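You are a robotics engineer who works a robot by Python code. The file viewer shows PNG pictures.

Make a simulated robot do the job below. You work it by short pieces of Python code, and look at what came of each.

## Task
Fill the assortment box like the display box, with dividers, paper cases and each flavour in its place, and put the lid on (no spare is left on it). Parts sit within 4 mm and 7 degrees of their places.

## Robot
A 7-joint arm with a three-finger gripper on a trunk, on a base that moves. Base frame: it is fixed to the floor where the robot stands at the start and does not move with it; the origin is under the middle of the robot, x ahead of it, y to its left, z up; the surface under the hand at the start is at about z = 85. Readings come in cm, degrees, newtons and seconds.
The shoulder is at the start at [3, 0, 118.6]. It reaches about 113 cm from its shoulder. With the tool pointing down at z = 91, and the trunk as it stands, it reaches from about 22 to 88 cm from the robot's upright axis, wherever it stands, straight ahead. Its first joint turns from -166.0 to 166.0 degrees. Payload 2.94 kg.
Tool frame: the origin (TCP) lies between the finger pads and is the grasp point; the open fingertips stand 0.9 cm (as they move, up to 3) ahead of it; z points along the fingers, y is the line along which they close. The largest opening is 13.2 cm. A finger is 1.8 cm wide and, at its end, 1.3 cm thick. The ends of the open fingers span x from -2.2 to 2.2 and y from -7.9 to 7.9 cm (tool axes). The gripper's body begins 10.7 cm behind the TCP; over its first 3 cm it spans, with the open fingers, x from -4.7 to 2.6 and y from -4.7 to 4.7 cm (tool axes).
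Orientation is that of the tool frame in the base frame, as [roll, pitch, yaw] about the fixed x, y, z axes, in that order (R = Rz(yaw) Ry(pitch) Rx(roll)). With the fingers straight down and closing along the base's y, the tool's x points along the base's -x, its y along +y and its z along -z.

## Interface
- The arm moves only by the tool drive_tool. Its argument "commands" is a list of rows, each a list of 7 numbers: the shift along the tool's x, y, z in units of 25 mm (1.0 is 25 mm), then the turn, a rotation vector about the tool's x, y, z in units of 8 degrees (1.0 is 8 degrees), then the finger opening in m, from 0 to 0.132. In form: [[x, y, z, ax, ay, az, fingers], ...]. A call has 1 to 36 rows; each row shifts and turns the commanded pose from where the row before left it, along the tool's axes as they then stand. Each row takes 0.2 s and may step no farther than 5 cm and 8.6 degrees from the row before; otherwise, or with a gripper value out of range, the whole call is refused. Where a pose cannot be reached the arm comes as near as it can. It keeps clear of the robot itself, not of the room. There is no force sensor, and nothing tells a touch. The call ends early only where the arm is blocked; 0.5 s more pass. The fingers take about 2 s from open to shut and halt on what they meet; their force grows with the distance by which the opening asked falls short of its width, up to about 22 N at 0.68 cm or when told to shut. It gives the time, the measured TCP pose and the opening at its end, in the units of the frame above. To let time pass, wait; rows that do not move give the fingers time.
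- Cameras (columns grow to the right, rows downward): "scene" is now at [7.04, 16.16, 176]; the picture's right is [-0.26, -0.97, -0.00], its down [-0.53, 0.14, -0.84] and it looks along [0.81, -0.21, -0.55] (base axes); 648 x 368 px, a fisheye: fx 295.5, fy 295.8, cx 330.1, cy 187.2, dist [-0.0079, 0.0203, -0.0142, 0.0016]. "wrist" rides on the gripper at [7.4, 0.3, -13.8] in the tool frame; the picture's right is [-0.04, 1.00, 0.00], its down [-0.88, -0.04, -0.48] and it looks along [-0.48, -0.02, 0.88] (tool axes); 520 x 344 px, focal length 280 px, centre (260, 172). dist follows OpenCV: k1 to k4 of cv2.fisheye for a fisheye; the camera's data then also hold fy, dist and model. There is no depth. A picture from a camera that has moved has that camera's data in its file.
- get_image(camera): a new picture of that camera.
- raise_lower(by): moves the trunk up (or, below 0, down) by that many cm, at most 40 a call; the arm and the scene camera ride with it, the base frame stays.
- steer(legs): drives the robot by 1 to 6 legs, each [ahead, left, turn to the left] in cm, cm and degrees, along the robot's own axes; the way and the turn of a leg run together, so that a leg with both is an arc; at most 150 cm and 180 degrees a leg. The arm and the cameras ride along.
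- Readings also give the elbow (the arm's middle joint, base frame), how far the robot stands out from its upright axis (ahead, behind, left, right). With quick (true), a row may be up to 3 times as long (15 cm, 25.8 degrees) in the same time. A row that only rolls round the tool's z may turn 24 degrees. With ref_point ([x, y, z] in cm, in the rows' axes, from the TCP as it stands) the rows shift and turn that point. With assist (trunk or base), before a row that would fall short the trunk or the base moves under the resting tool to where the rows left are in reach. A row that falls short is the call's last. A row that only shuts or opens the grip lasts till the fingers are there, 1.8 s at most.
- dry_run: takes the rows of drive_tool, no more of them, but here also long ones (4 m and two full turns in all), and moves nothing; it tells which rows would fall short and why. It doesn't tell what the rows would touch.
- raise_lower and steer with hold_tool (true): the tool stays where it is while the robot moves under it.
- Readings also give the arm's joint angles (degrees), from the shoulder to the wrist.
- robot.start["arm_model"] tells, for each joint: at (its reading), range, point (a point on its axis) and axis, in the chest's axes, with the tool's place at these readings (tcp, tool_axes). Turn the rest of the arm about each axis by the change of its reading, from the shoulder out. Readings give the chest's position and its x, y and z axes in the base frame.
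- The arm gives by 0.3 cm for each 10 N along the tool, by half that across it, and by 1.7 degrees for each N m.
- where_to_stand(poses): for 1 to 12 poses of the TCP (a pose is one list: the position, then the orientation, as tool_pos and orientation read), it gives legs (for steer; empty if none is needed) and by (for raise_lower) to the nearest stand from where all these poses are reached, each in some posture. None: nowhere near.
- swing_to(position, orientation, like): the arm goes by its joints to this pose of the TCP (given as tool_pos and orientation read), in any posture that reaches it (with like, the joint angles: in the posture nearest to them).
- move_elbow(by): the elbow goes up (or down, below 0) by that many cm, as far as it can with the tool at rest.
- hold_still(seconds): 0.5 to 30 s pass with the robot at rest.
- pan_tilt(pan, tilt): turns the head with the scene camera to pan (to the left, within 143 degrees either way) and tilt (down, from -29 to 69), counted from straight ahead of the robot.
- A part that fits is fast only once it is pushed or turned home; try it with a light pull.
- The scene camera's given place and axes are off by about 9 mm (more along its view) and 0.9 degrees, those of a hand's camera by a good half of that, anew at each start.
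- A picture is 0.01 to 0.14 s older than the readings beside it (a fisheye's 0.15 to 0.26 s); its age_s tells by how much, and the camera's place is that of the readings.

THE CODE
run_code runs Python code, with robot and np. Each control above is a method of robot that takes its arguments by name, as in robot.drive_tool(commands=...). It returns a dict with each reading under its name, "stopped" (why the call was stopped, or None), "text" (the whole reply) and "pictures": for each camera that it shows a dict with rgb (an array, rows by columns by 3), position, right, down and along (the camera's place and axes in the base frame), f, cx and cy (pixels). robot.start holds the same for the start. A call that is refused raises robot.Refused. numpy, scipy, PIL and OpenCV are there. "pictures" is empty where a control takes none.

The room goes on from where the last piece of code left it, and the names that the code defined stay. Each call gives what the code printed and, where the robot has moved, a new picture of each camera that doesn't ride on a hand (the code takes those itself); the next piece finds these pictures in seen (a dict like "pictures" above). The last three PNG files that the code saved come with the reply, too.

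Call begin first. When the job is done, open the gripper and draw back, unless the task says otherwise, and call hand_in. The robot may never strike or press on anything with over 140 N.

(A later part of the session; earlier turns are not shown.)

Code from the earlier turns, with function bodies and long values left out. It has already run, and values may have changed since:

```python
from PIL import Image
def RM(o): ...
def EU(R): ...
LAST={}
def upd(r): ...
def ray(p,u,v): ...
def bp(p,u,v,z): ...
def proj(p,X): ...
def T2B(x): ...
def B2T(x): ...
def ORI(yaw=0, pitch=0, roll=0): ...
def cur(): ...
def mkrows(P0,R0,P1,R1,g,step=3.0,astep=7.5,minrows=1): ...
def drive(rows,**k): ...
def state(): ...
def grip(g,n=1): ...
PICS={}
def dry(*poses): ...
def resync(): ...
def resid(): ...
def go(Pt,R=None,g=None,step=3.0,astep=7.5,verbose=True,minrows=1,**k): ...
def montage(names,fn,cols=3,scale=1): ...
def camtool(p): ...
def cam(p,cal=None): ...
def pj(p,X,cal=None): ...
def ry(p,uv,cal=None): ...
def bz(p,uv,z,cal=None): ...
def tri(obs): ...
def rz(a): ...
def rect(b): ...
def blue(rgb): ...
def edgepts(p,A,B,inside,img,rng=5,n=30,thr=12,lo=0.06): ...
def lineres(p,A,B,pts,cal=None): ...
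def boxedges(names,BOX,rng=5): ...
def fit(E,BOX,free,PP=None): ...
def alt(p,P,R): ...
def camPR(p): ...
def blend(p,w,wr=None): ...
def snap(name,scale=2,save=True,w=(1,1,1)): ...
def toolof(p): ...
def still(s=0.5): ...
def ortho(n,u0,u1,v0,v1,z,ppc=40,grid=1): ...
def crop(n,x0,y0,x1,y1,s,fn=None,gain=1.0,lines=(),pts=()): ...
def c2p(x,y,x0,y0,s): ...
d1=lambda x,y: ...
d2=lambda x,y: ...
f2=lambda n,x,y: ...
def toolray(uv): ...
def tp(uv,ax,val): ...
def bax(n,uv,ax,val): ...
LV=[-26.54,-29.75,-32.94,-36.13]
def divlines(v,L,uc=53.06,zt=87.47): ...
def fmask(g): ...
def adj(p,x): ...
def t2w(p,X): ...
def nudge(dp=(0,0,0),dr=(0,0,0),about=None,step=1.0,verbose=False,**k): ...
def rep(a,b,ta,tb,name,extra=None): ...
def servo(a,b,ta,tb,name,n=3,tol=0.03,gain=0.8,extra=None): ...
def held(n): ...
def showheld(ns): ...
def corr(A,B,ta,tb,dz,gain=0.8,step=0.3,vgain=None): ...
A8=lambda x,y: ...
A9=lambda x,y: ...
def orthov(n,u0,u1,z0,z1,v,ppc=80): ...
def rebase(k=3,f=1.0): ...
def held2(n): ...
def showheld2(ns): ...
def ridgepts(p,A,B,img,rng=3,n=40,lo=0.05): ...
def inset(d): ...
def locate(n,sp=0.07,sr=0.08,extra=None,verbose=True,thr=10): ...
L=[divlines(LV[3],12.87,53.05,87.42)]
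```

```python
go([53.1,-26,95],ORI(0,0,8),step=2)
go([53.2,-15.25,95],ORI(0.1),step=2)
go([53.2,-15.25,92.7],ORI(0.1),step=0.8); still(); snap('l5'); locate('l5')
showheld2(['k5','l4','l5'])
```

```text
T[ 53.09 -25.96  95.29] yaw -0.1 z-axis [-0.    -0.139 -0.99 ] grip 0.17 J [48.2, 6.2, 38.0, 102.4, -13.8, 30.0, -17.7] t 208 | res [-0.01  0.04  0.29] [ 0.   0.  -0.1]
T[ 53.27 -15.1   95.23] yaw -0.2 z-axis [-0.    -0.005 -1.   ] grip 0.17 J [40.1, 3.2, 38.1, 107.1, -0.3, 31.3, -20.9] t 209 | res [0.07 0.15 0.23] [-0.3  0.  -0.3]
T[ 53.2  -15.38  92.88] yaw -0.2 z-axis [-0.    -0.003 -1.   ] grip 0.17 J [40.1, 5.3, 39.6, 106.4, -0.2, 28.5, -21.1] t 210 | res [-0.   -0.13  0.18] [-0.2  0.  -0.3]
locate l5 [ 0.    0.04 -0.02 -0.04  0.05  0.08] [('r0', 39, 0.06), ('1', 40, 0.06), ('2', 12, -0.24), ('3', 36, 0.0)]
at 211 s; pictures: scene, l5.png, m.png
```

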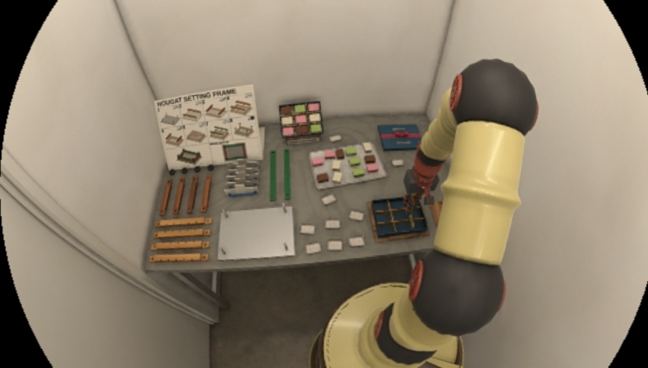

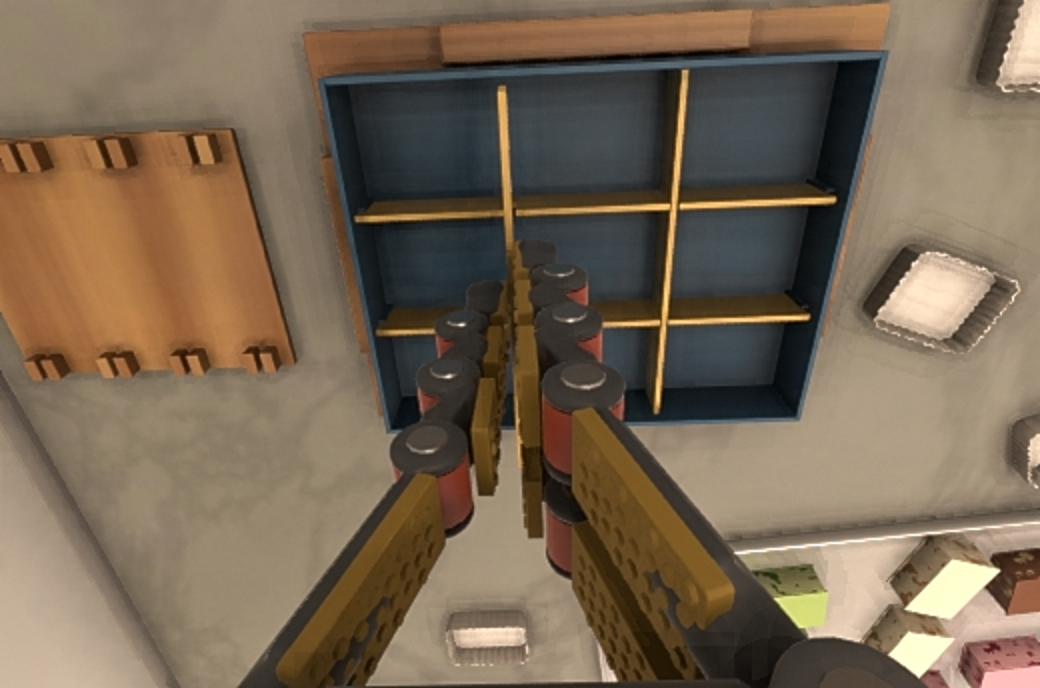

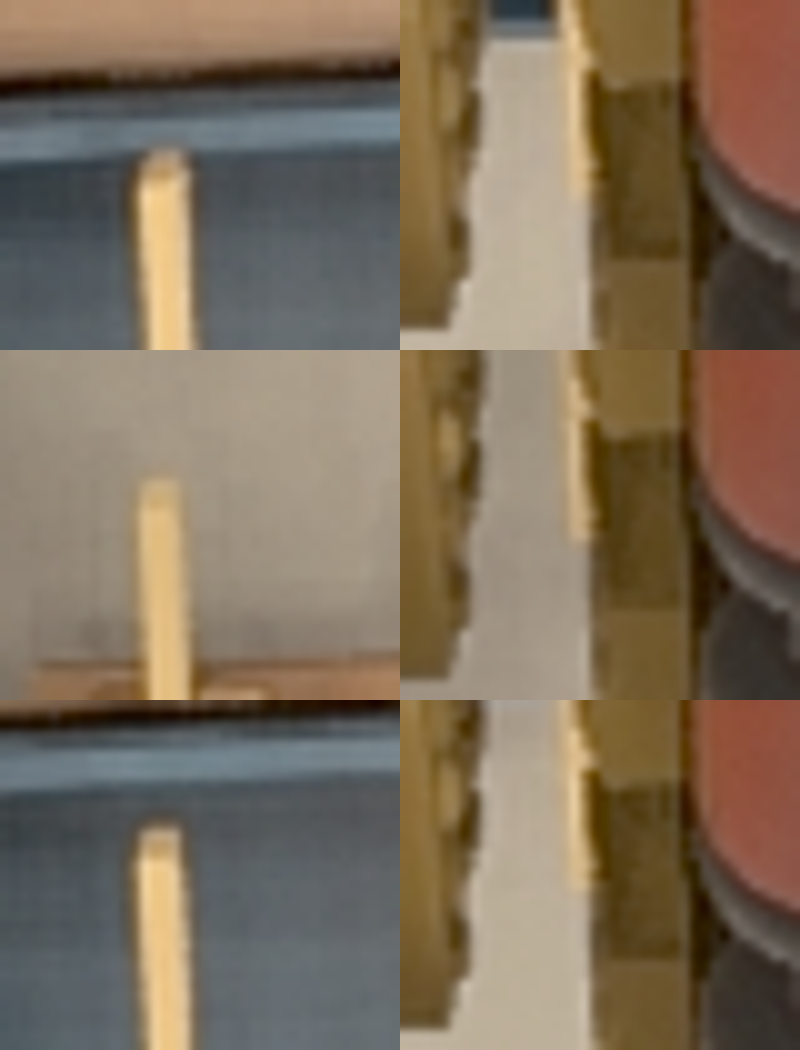

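```python
for zt in (2.0,2.08):
    dn=tp(c2p(161,154,235,30,10),2,zt); df=tp(c2p(185,191,242,215,10),2,zt); db=tp(c2p(161,128,235,30,10),2,zt+2); print(dn,df,db,np.linalg.norm(dn-df))
print('S1 crossing',bz(PICS['l5L'],[c2p(675,206,0,0,2),c2p(664,320,0,0,2),c2p(684,73,0,0,2),c2p(657,411,0,0,2)],87.65).round(2))
a=np.array([6.475,0.005,4.05]); b=np.array([-6.375,-0.06,4.05])
ta=np.array([46.60,-15.245,87]); tb=np.array([59.45,-15.28,87])
A,B=rep(a,b,ta,tb,'l5')
corr(A,B,ta,tb,-(A[2]-88.5),gain=0.9); A,B=rep(a,b,ta,tb,'l6')
corr(A,B,ta,tb,-(A[2]-88.25),gain=0.6); A,B=rep(a,b,ta,tb,'l7')
showheld2(['l6','l7'])
```

```text
[6.48 0.04 2.  ] [-6.33 -0.04  2.  ] [ 6.47 -0.03  4.  ] 12.810249802404323
[6.47 0.04 2.08] [-6.4  -0.04  2.08] [ 6.47 -0.04  4.08] 12.870248637846903
S1 crossing [[50.83 -9.65 87.65]
 [55.18 -9.69 87.65]
 [46.71 -9.73 87.65]
 [59.4  -9.66 87.65]]
locate l5 [-0.    0.05 -0.01 -0.03  0.05  0.08] [('r0', 39, 0.02), ('1', 40, 0.04), ('2', 12, -0.2), ('3', 36, 0.0)]
  ends [ 46.73 -15.26  88.76] [ 59.58 -15.34  88.76] err [ 0.13 -0.02] [ 0.13 -0.06] tool z axis [-0.    -0.004 -1.   ]
locate l6 [-0.03 -0.04 -0.   -0.03  0.03  0.01] [('r0', 37, -0.02), ('1', 40, 0.07), ('2', 12, -0.15), ('3', 35, 0.0)]
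  ends [ 46.62 -15.31  88.43] [ 59.47 -15.39  88.42] err [ 0.02 -0.06] [ 0.02 -0.11] tool z axis [-0.001 -0.003 -1.   ]
locate l7 [-0.03 -0.02 -0.   -0.04  0.05  0.02] [('r0', 39, 0.0), ('1', 40, 0.07), ('2', 12, -0.18), ('3', 36, -0.0)]
  ends [ 46.6  -15.35  88.28] [ 59.45 -15.31  88.26] err [-0.  -0.1] [-0.   -0.03] tool z axis [-0.002 -0.002 -1.   ]
at 214 s; pictures: scene, m.png
```

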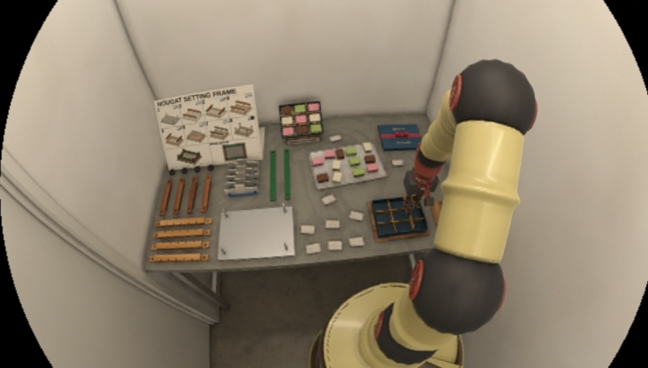

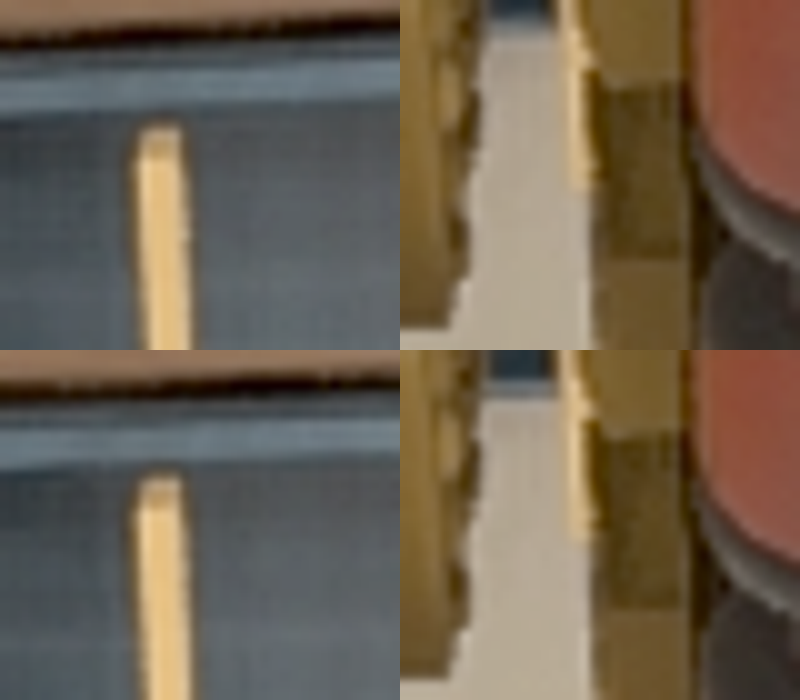

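```python
nudge((0,0.06,-0.45),(0,0,-0.12),step=0.15); A,B=rep(a,b,ta,tb,'l8')
showheld2(['l7','l8'])
```

```text
locate l8 [-0.08 -0.    0.01 -0.04  0.04  0.07] [('r0', 37, -0.01), ('1', 40, 0.07), ('2', 11, -0.18), ('3', 38, -0.0)]
  ends [ 46.56 -15.23  87.88] [ 59.41 -15.2   87.86] err [-0.04  0.02] [-0.04  0.08] tool z axis [-0.001 -0.003 -1.   ]
at 215 s; pictures: scene, m.png
```

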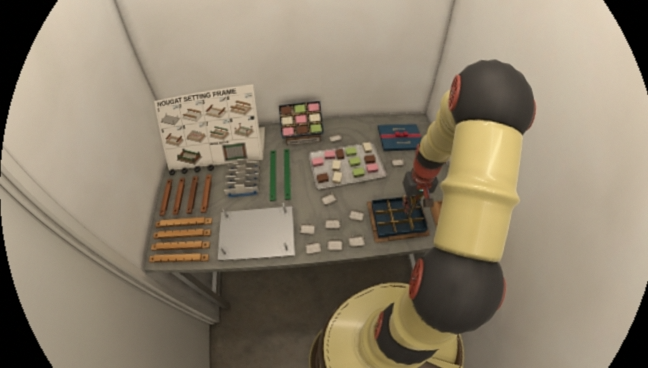

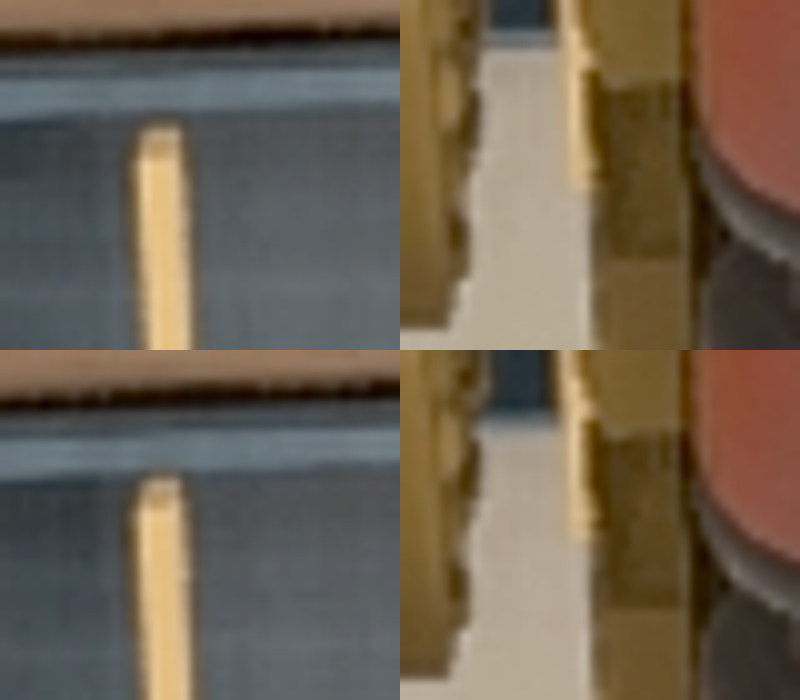

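```python
nudge((0.03,-0.03,-0.95),(0,0,-0.1),step=0.15); A,B=rep(a,b,ta,tb,'l9')
showheld2(['l8','l9'])
crop('l9L',215,90,300,150,14,'m2.png',gain=1.5,pts=[[50.82,-15.26,87.65]]);
```

```text
locate l9 [-0.06 -0.06 -0.02 -0.05  0.02  0.06] [('r0', 38, -0.01), ('1', 40, 0.04), ('2', 10, -0.19), ('3', 40, -0.0)]
  ends [ 46.51 -15.27  86.79] [ 59.36 -15.34  86.76] err [-0.09 -0.03] [-0.09 -0.06] tool z axis [-0.003 -0.002 -1.   ]
at 217 s; pictures: scene, m.png, m2.png
```

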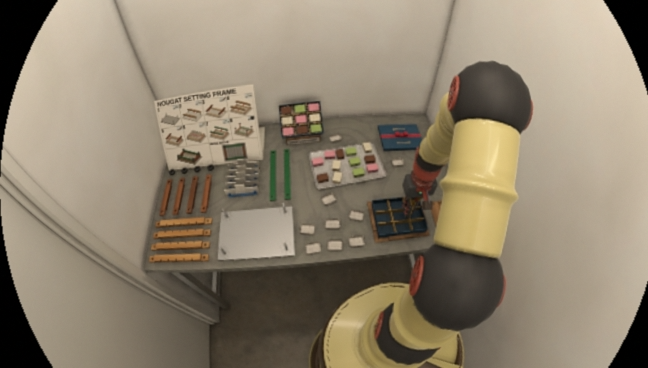

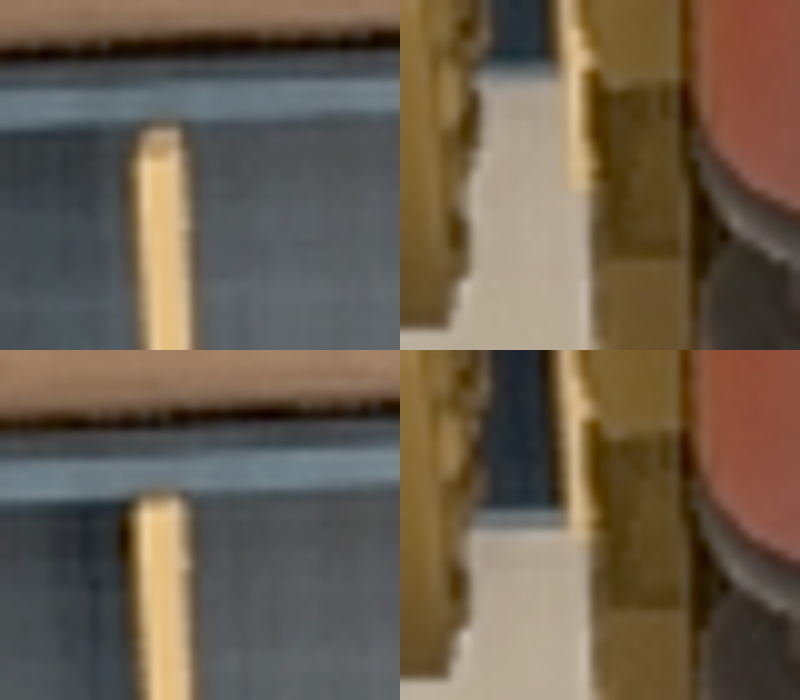

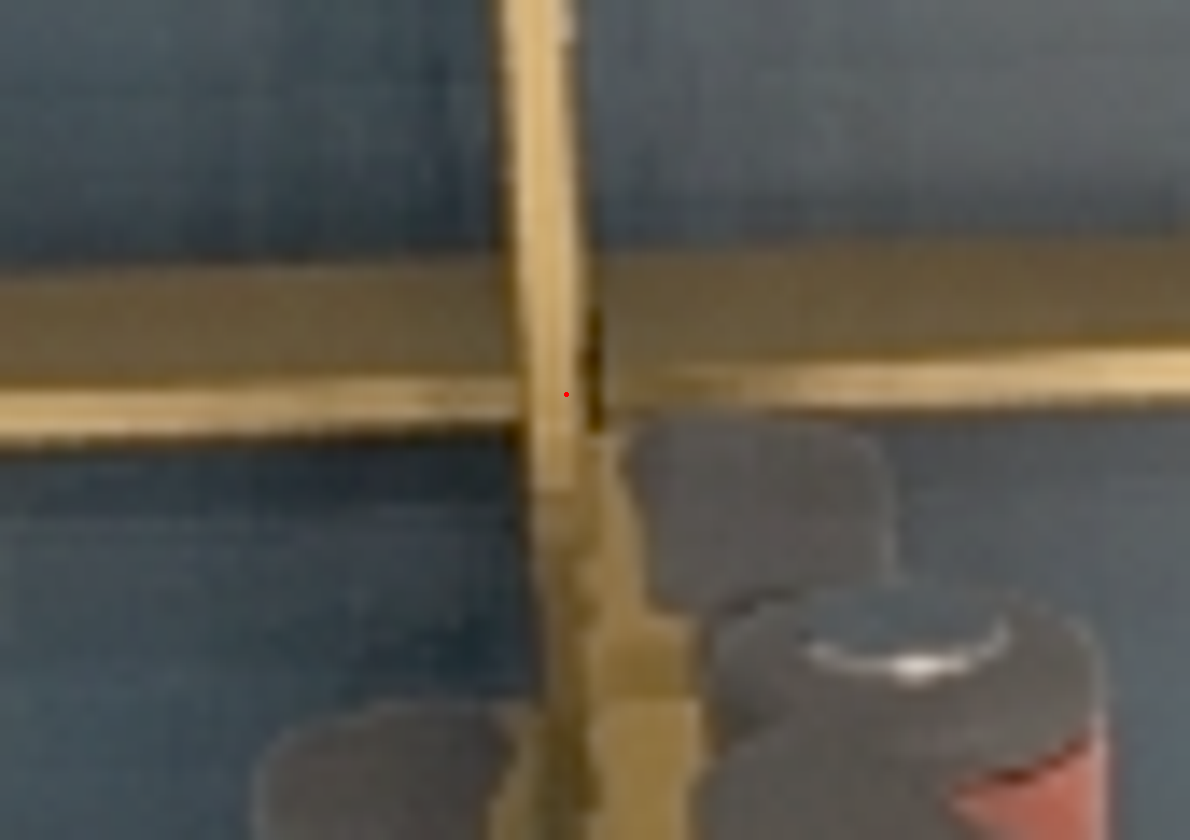

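```python
nudge((0.07,0.04,-0.05),step=0.15); A,B=rep(a,b,ta,tb,'l10')
corr(A,B,ta,tb,-0.45,gain=0.4,step=0.1); A,B=rep(a,b,ta,tb,'l11')
showheld2(['l10','l11']); print(resid())
crop('l11L',215,90,300,150,14,'m2.png',gain=1.5,pts=[[50.82,-15.26,87.65]]);
```

```text
locate l10 [-0.04  0.1  -0.04 -0.03  0.04  0.09] [('r0', 32, -0.03), ('1', 40, 0.07), ('2', 10, -0.21), ('3', 40, 0.0)]
  ends [ 46.56 -15.16  86.74] [ 59.41 -15.23  86.71] err [-0.04  0.08] [-0.04  0.05] tool z axis [-0.003 -0.002 -1.   ]
locate l11 [-0.02  0.04 -0.04 -0.02  0.01  0.08] [('r0', 38, -0.02), ('1', 40, 0.0), ('2', 10, -0.08), ('3', 40, -0.0)]
  ends [ 46.56 -15.11  86.31] [ 59.41 -15.17  86.28] err [-0.04  0.13] [-0.04  0.11] tool z axis [-0.002 -0.003 -1.   ]
(array([-0.08600854, -0.03080891,  0.10097285]), array([-0.10009673,  0.09990337, -0.31069984]))
at 220 s; pictures: scene, m.png, m2.png
```

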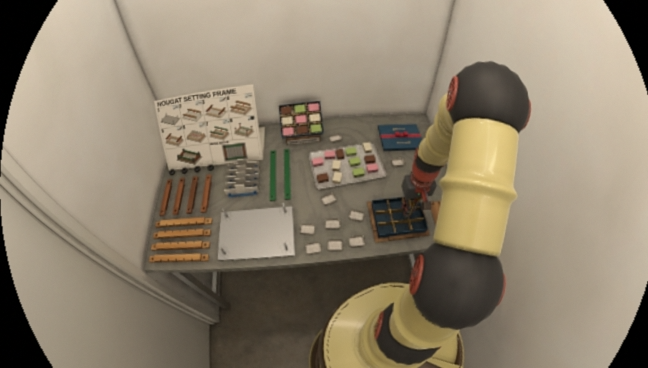

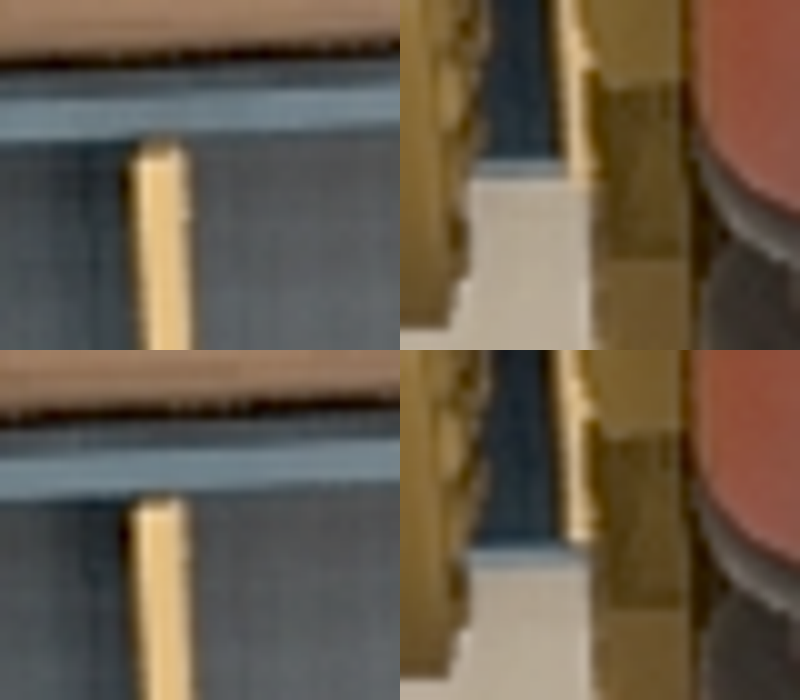

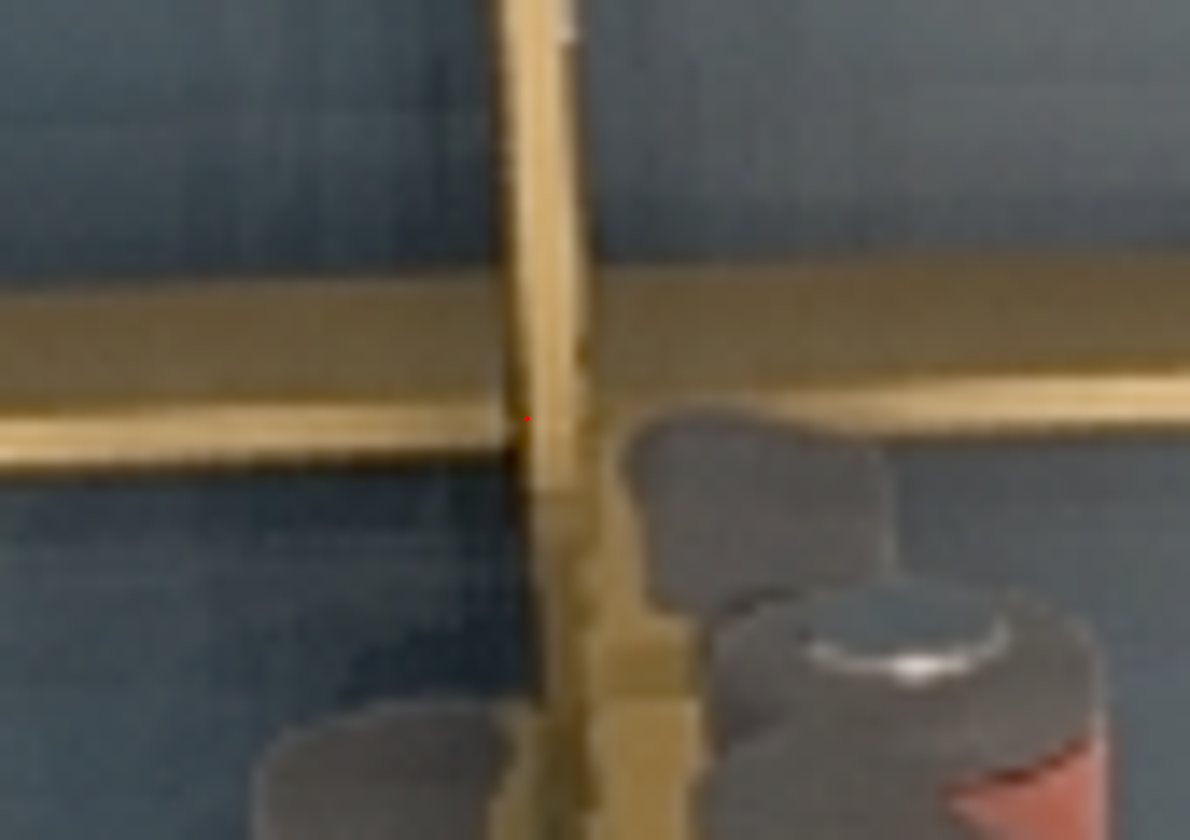

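```python
nudge((0.03,-0.09,0),step=0.15)
grip(0.008); still()
nudge((0,0,3),step=1)
go([54,-12.5,96],ORI(0,8),g=0.1); grip(0.1); still(); snap('l13',save=False); locate('l13')
GRID=[[[46.61,-9.66,87.65],[59.46,-9.68,87.65]],[[46.61,-15.25,87.65],[59.46,-15.28,87.65]],[[50.83,-4.22,87.65],[50.8,-20.66,87.65]],[[55.29,-4.22,87.65],[55.26,-20.66,87.65]]]
crop('l13L',120,0,400,220,5,'m.png',gain=1.4,lines=GRID)
go([53,-10,96],ORI(-90,-10)); still(); snap('l14',save=False); locate('l14')
crop('l14L',130,0,390,220,5,'m2.png',gain=1.4,lines=GRID);
```

```text
T[ 53.04 -15.31  90.41] yaw -0.1 z-axis [-0.002 -0.002 -1.   ] grip 0.79 J [40.2, 7.5, 41.0, 105.5, -0.1, 26.0, -21.2] t 221
T[ 53.79 -12.6   95.98] yaw 0.0 z-axis [-0.139 -0.005 -0.99 ] grip 7.99 J [35.2, 7.0, 35.7, 103.4, -3.7, 41.4, -13.5] t 224 | res [-0.21 -0.1  -0.02] [-0.3 -0.   0. ]
T[ 53.75 -12.58  95.96] yaw 0.0 z-axis [-0.137 -0.005 -0.99 ] grip 9.98 J [35.2, 6.9, 35.7, 103.5, -3.7, 41.2, -13.6] t 225
locate l13 [-0.11 -0.   -0.09  0.    0.02  0.08] [('0', 40, 0.01), ('1', 17, -0.01), ('3', 20, -0.04)]
T[52.82 -9.88 95.94] yaw -90.4 z-axis [ 0.002 -0.175 -0.984] grip 9.98 J [27.6, -3.8, 44.0, 108.0, -19.1, 31.4, 98.0] t 228 | res [-0.18  0.12 -0.06] [-0.1 -0.2 -0.4]
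locate l14 [-0.05  0.03 -0.06  0.    0.02  0.05] [('0', 14, 0.0), ('r1', 40, 0.02), ('2', 16, -0.01)]
at 229 s; pictures: scene, m.png, m2.png
```

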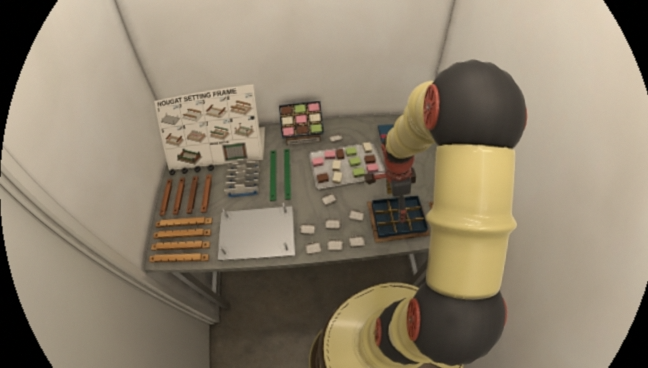

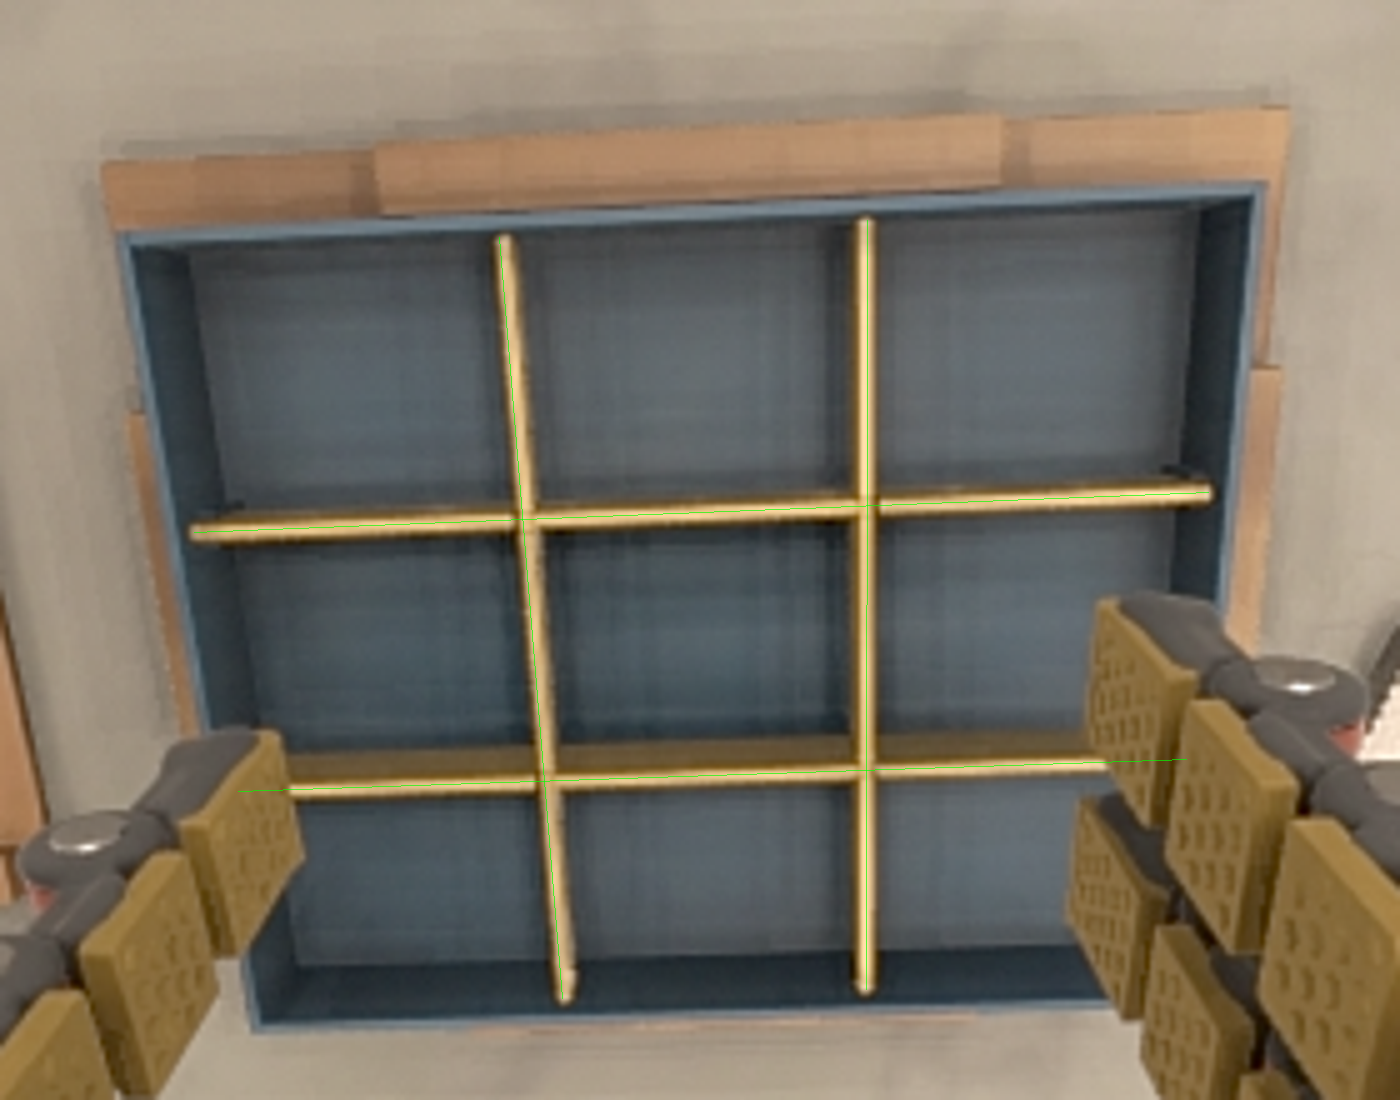

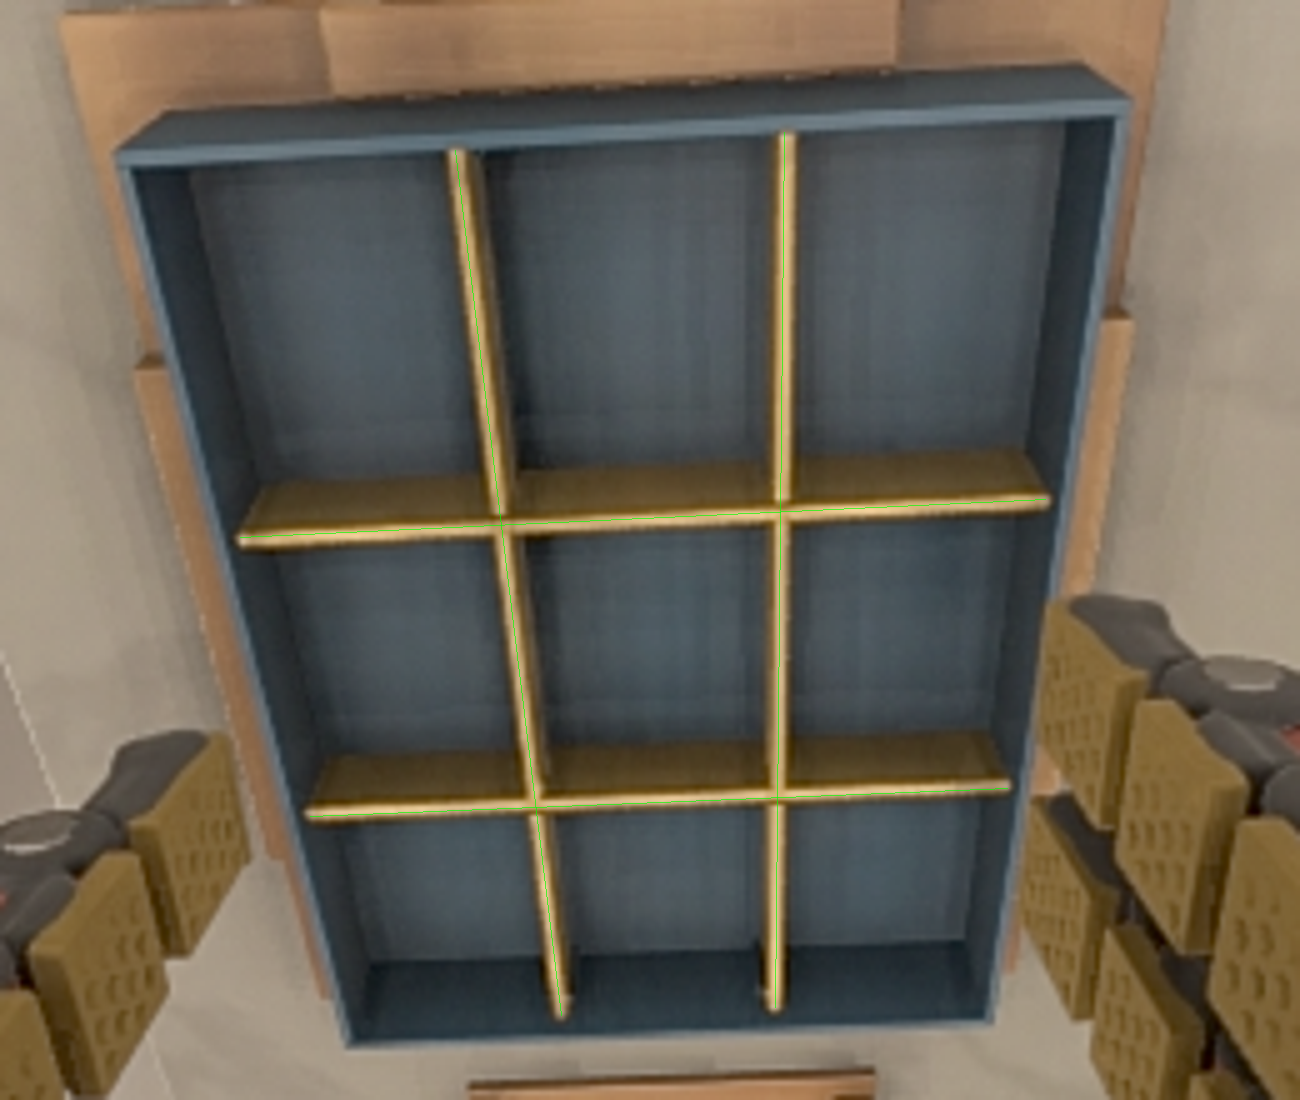

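```python
rebase(10,0.6)
go([54,4,99],ORI(-90,0),g=0.132); still(); snap('p1',save=False)
go([52,8,98],ORI(0,10)); still(); snap('p2',save=False)
go([48,2,93],ORI(0,0)); still(); snap('p3',save=False)
go([61,8,98],ORI(0,10)); still(); snap('p4',save=False)
ortho('p2',41,68,-3,20,86.2,50).save('m.png')
crop('p3',150,0,400,170,5,'m2.png'); montage(['p1','p2','p3','p4'],'m3.png',2,1.4)
```

```text
rebase [-0.02 -0.04  0.02 -0.07  0.04 -0.1 ]
T[54.16  3.99 98.54] yaw -90.2 z-axis [ 0.002 -0.002 -1.   ] grip 13.16 J [14.8, -4.5, 40.7, 108.1, 0.0, 35.5, 94.1] t 231 | res [ 0.16 -0.01 -0.46] [-0.1 -0.1 -0.2]
T[52.    8.05 97.9 ] yaw -0.1 z-axis [-0.172 -0.005 -0.985] grip 13.16 J [9.9, 0.3, 39.7, 104.3, 2.0, 45.3, 7.4] t 234 | res [ 0.    0.05 -0.1 ] [-0.3 -0.1 -0. ]
T[48.02  1.65 92.83] yaw 0.1 z-axis [-0.     0.005 -1.   ] grip 13.16 J [17.8, -7.0, 47.1, 114.7, 0.9, 25.0, 0.1] t 236 | res [ 0.02 -0.35 -0.17] [0.3 0.  0.1]
T[61.12  8.05 98.12] yaw 0.0 z-axis [-0.177 -0.005 -0.984] grip 13.16 J [11.3, 11.3, 35.9, 91.2, 1.5, 51.4, 6.5] t 238 | res [0.12 0.05 0.12] [-0.3  0.2  0.1]
at 238 s; pictures: scene, m.png, m2.png, m3.png
```

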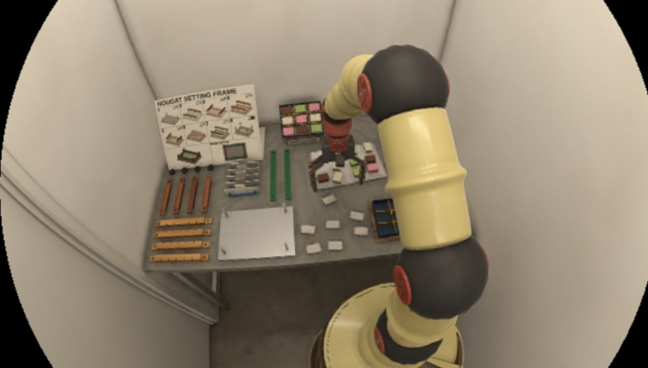

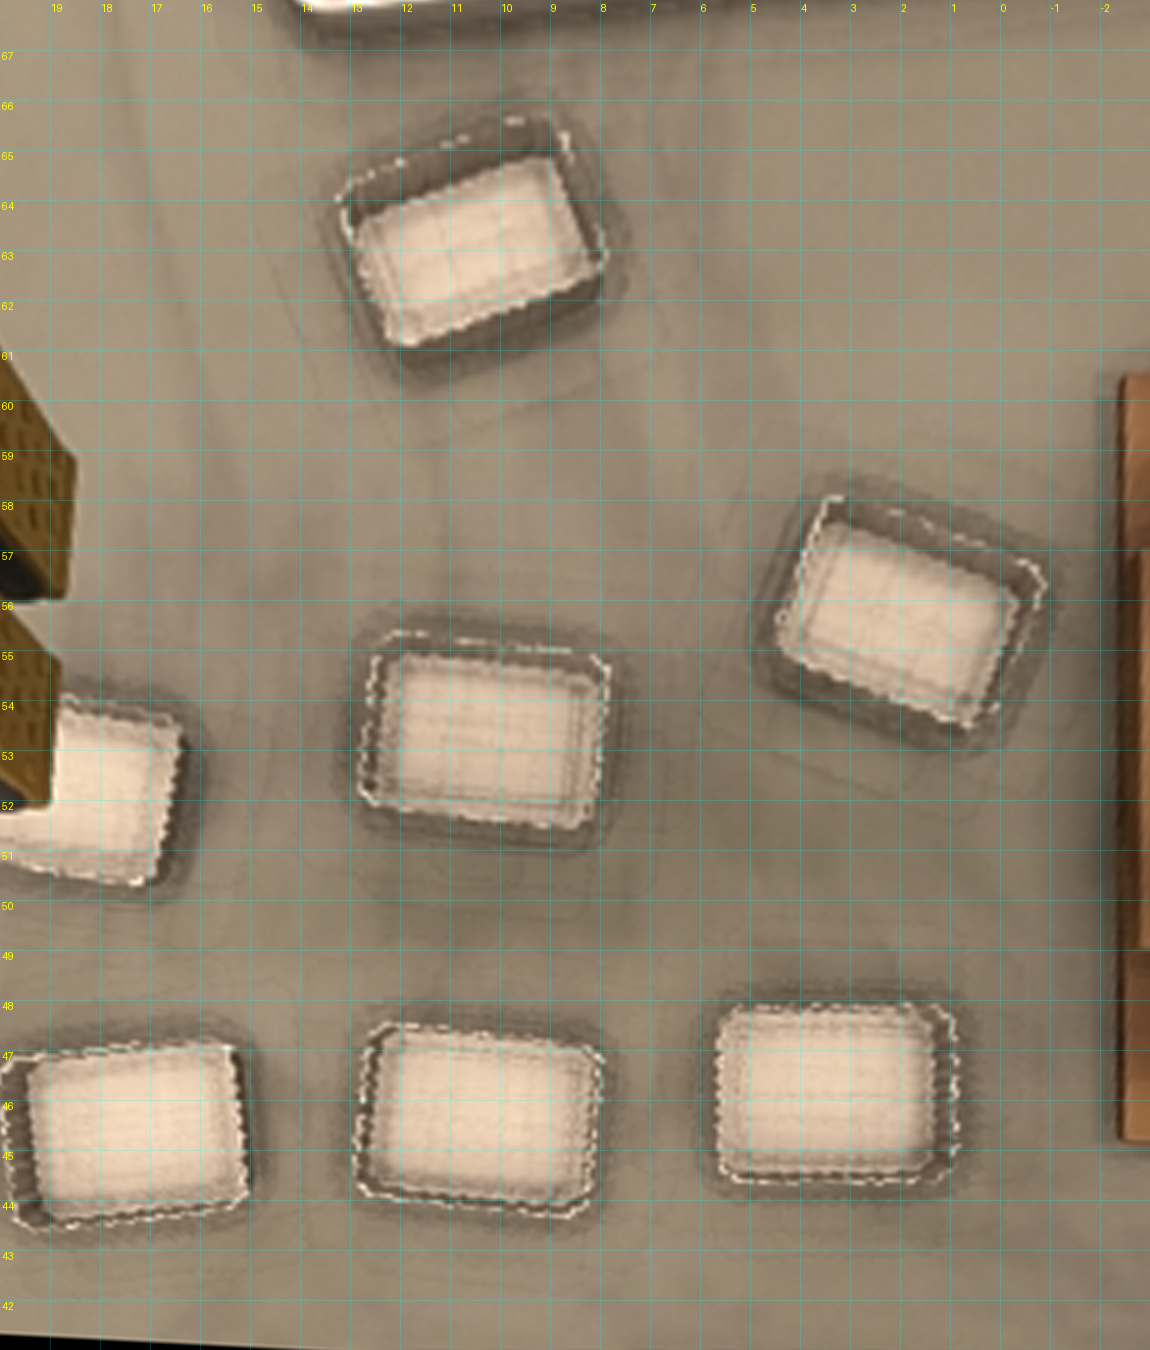

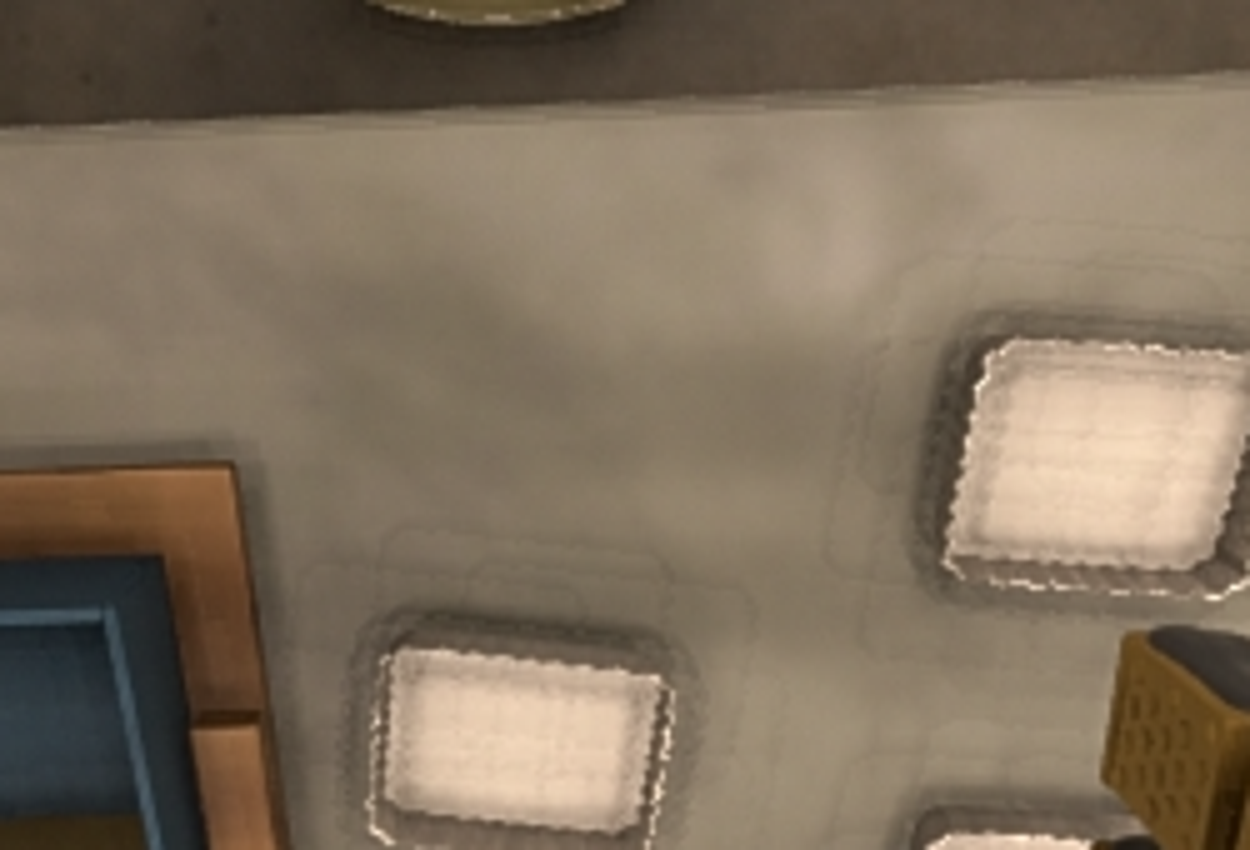

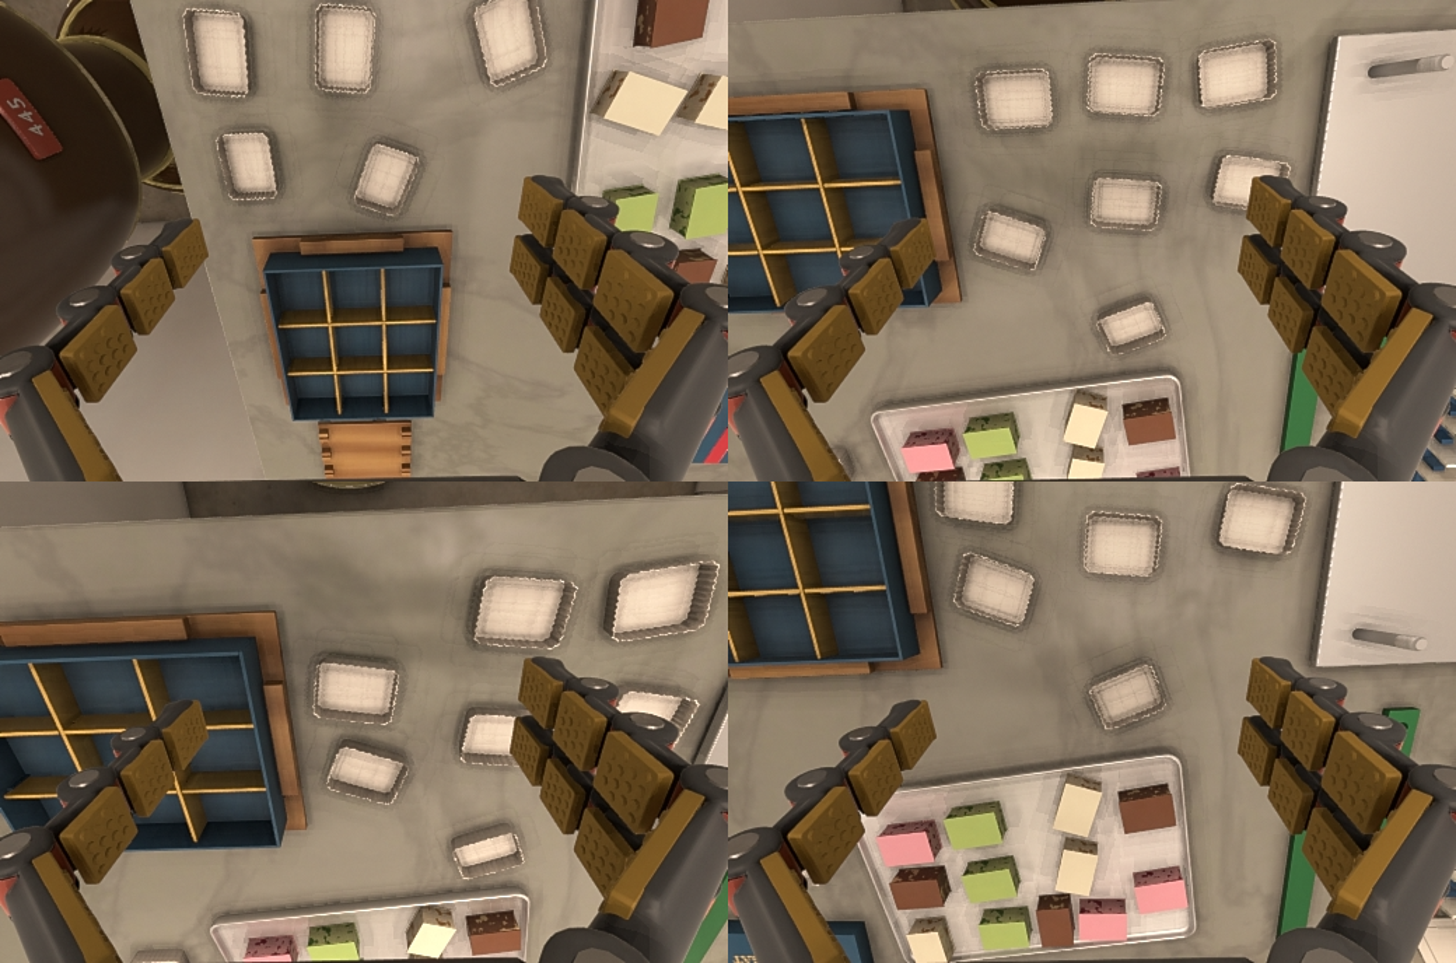

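```python
go([52,8,98],ORI(0,10)); still(); snap('p5',save=False)
W=np.hstack([np.array(ortho(n,41,68,-4,22,86.2,28)) for n in ('p2','p5')]); Image.fromarray(W).save('m.png')
W=np.hstack([np.array(ortho(n,41,68,-4,22,86.2,28)) for n in ('p3','p4')]); Image.fromarray(W).save('m2.png')
print(LAST['text'])
```

```text
T[52.11  8.11 97.92] yaw -0.1 z-axis [-0.172 -0.003 -0.985] grip 13.16 J [9.8, 0.3, 39.6, 104.3, 2.0, 45.4, 7.5] t 240 | res [ 0.11  0.11 -0.08] [-0.2 -0.1 -0.1]
t: 240.2
tool_pos: [51.93, -9.04, 97.95]
orientation: [-179.9, -9.9, 161.2]
grip_width: 13.16
joint angles: [9.8, 0.3, 39.6, 104.3, 2.1, 45.5, 7.4]
elbow: [28.56, -5.92, 155.8]
trunk travel left (down, up): [-25.2, 28.8]
robot x, y, heading: [8.28, -2.98, 0.3]
stands out: [53.9, 28.4, 27.4, 27.0]
chest position: [8.67, -2.86, 118.73]
chest axes: [[1.0, 0.0018, -0.0035], [-0.0018, 1.0, -0.0004], [0.0035, 0.0004, 1.0]]
head pan, tilt: [-25.1, 55.1]
at 240 s; pictures: scene, m.png, m2.png
```

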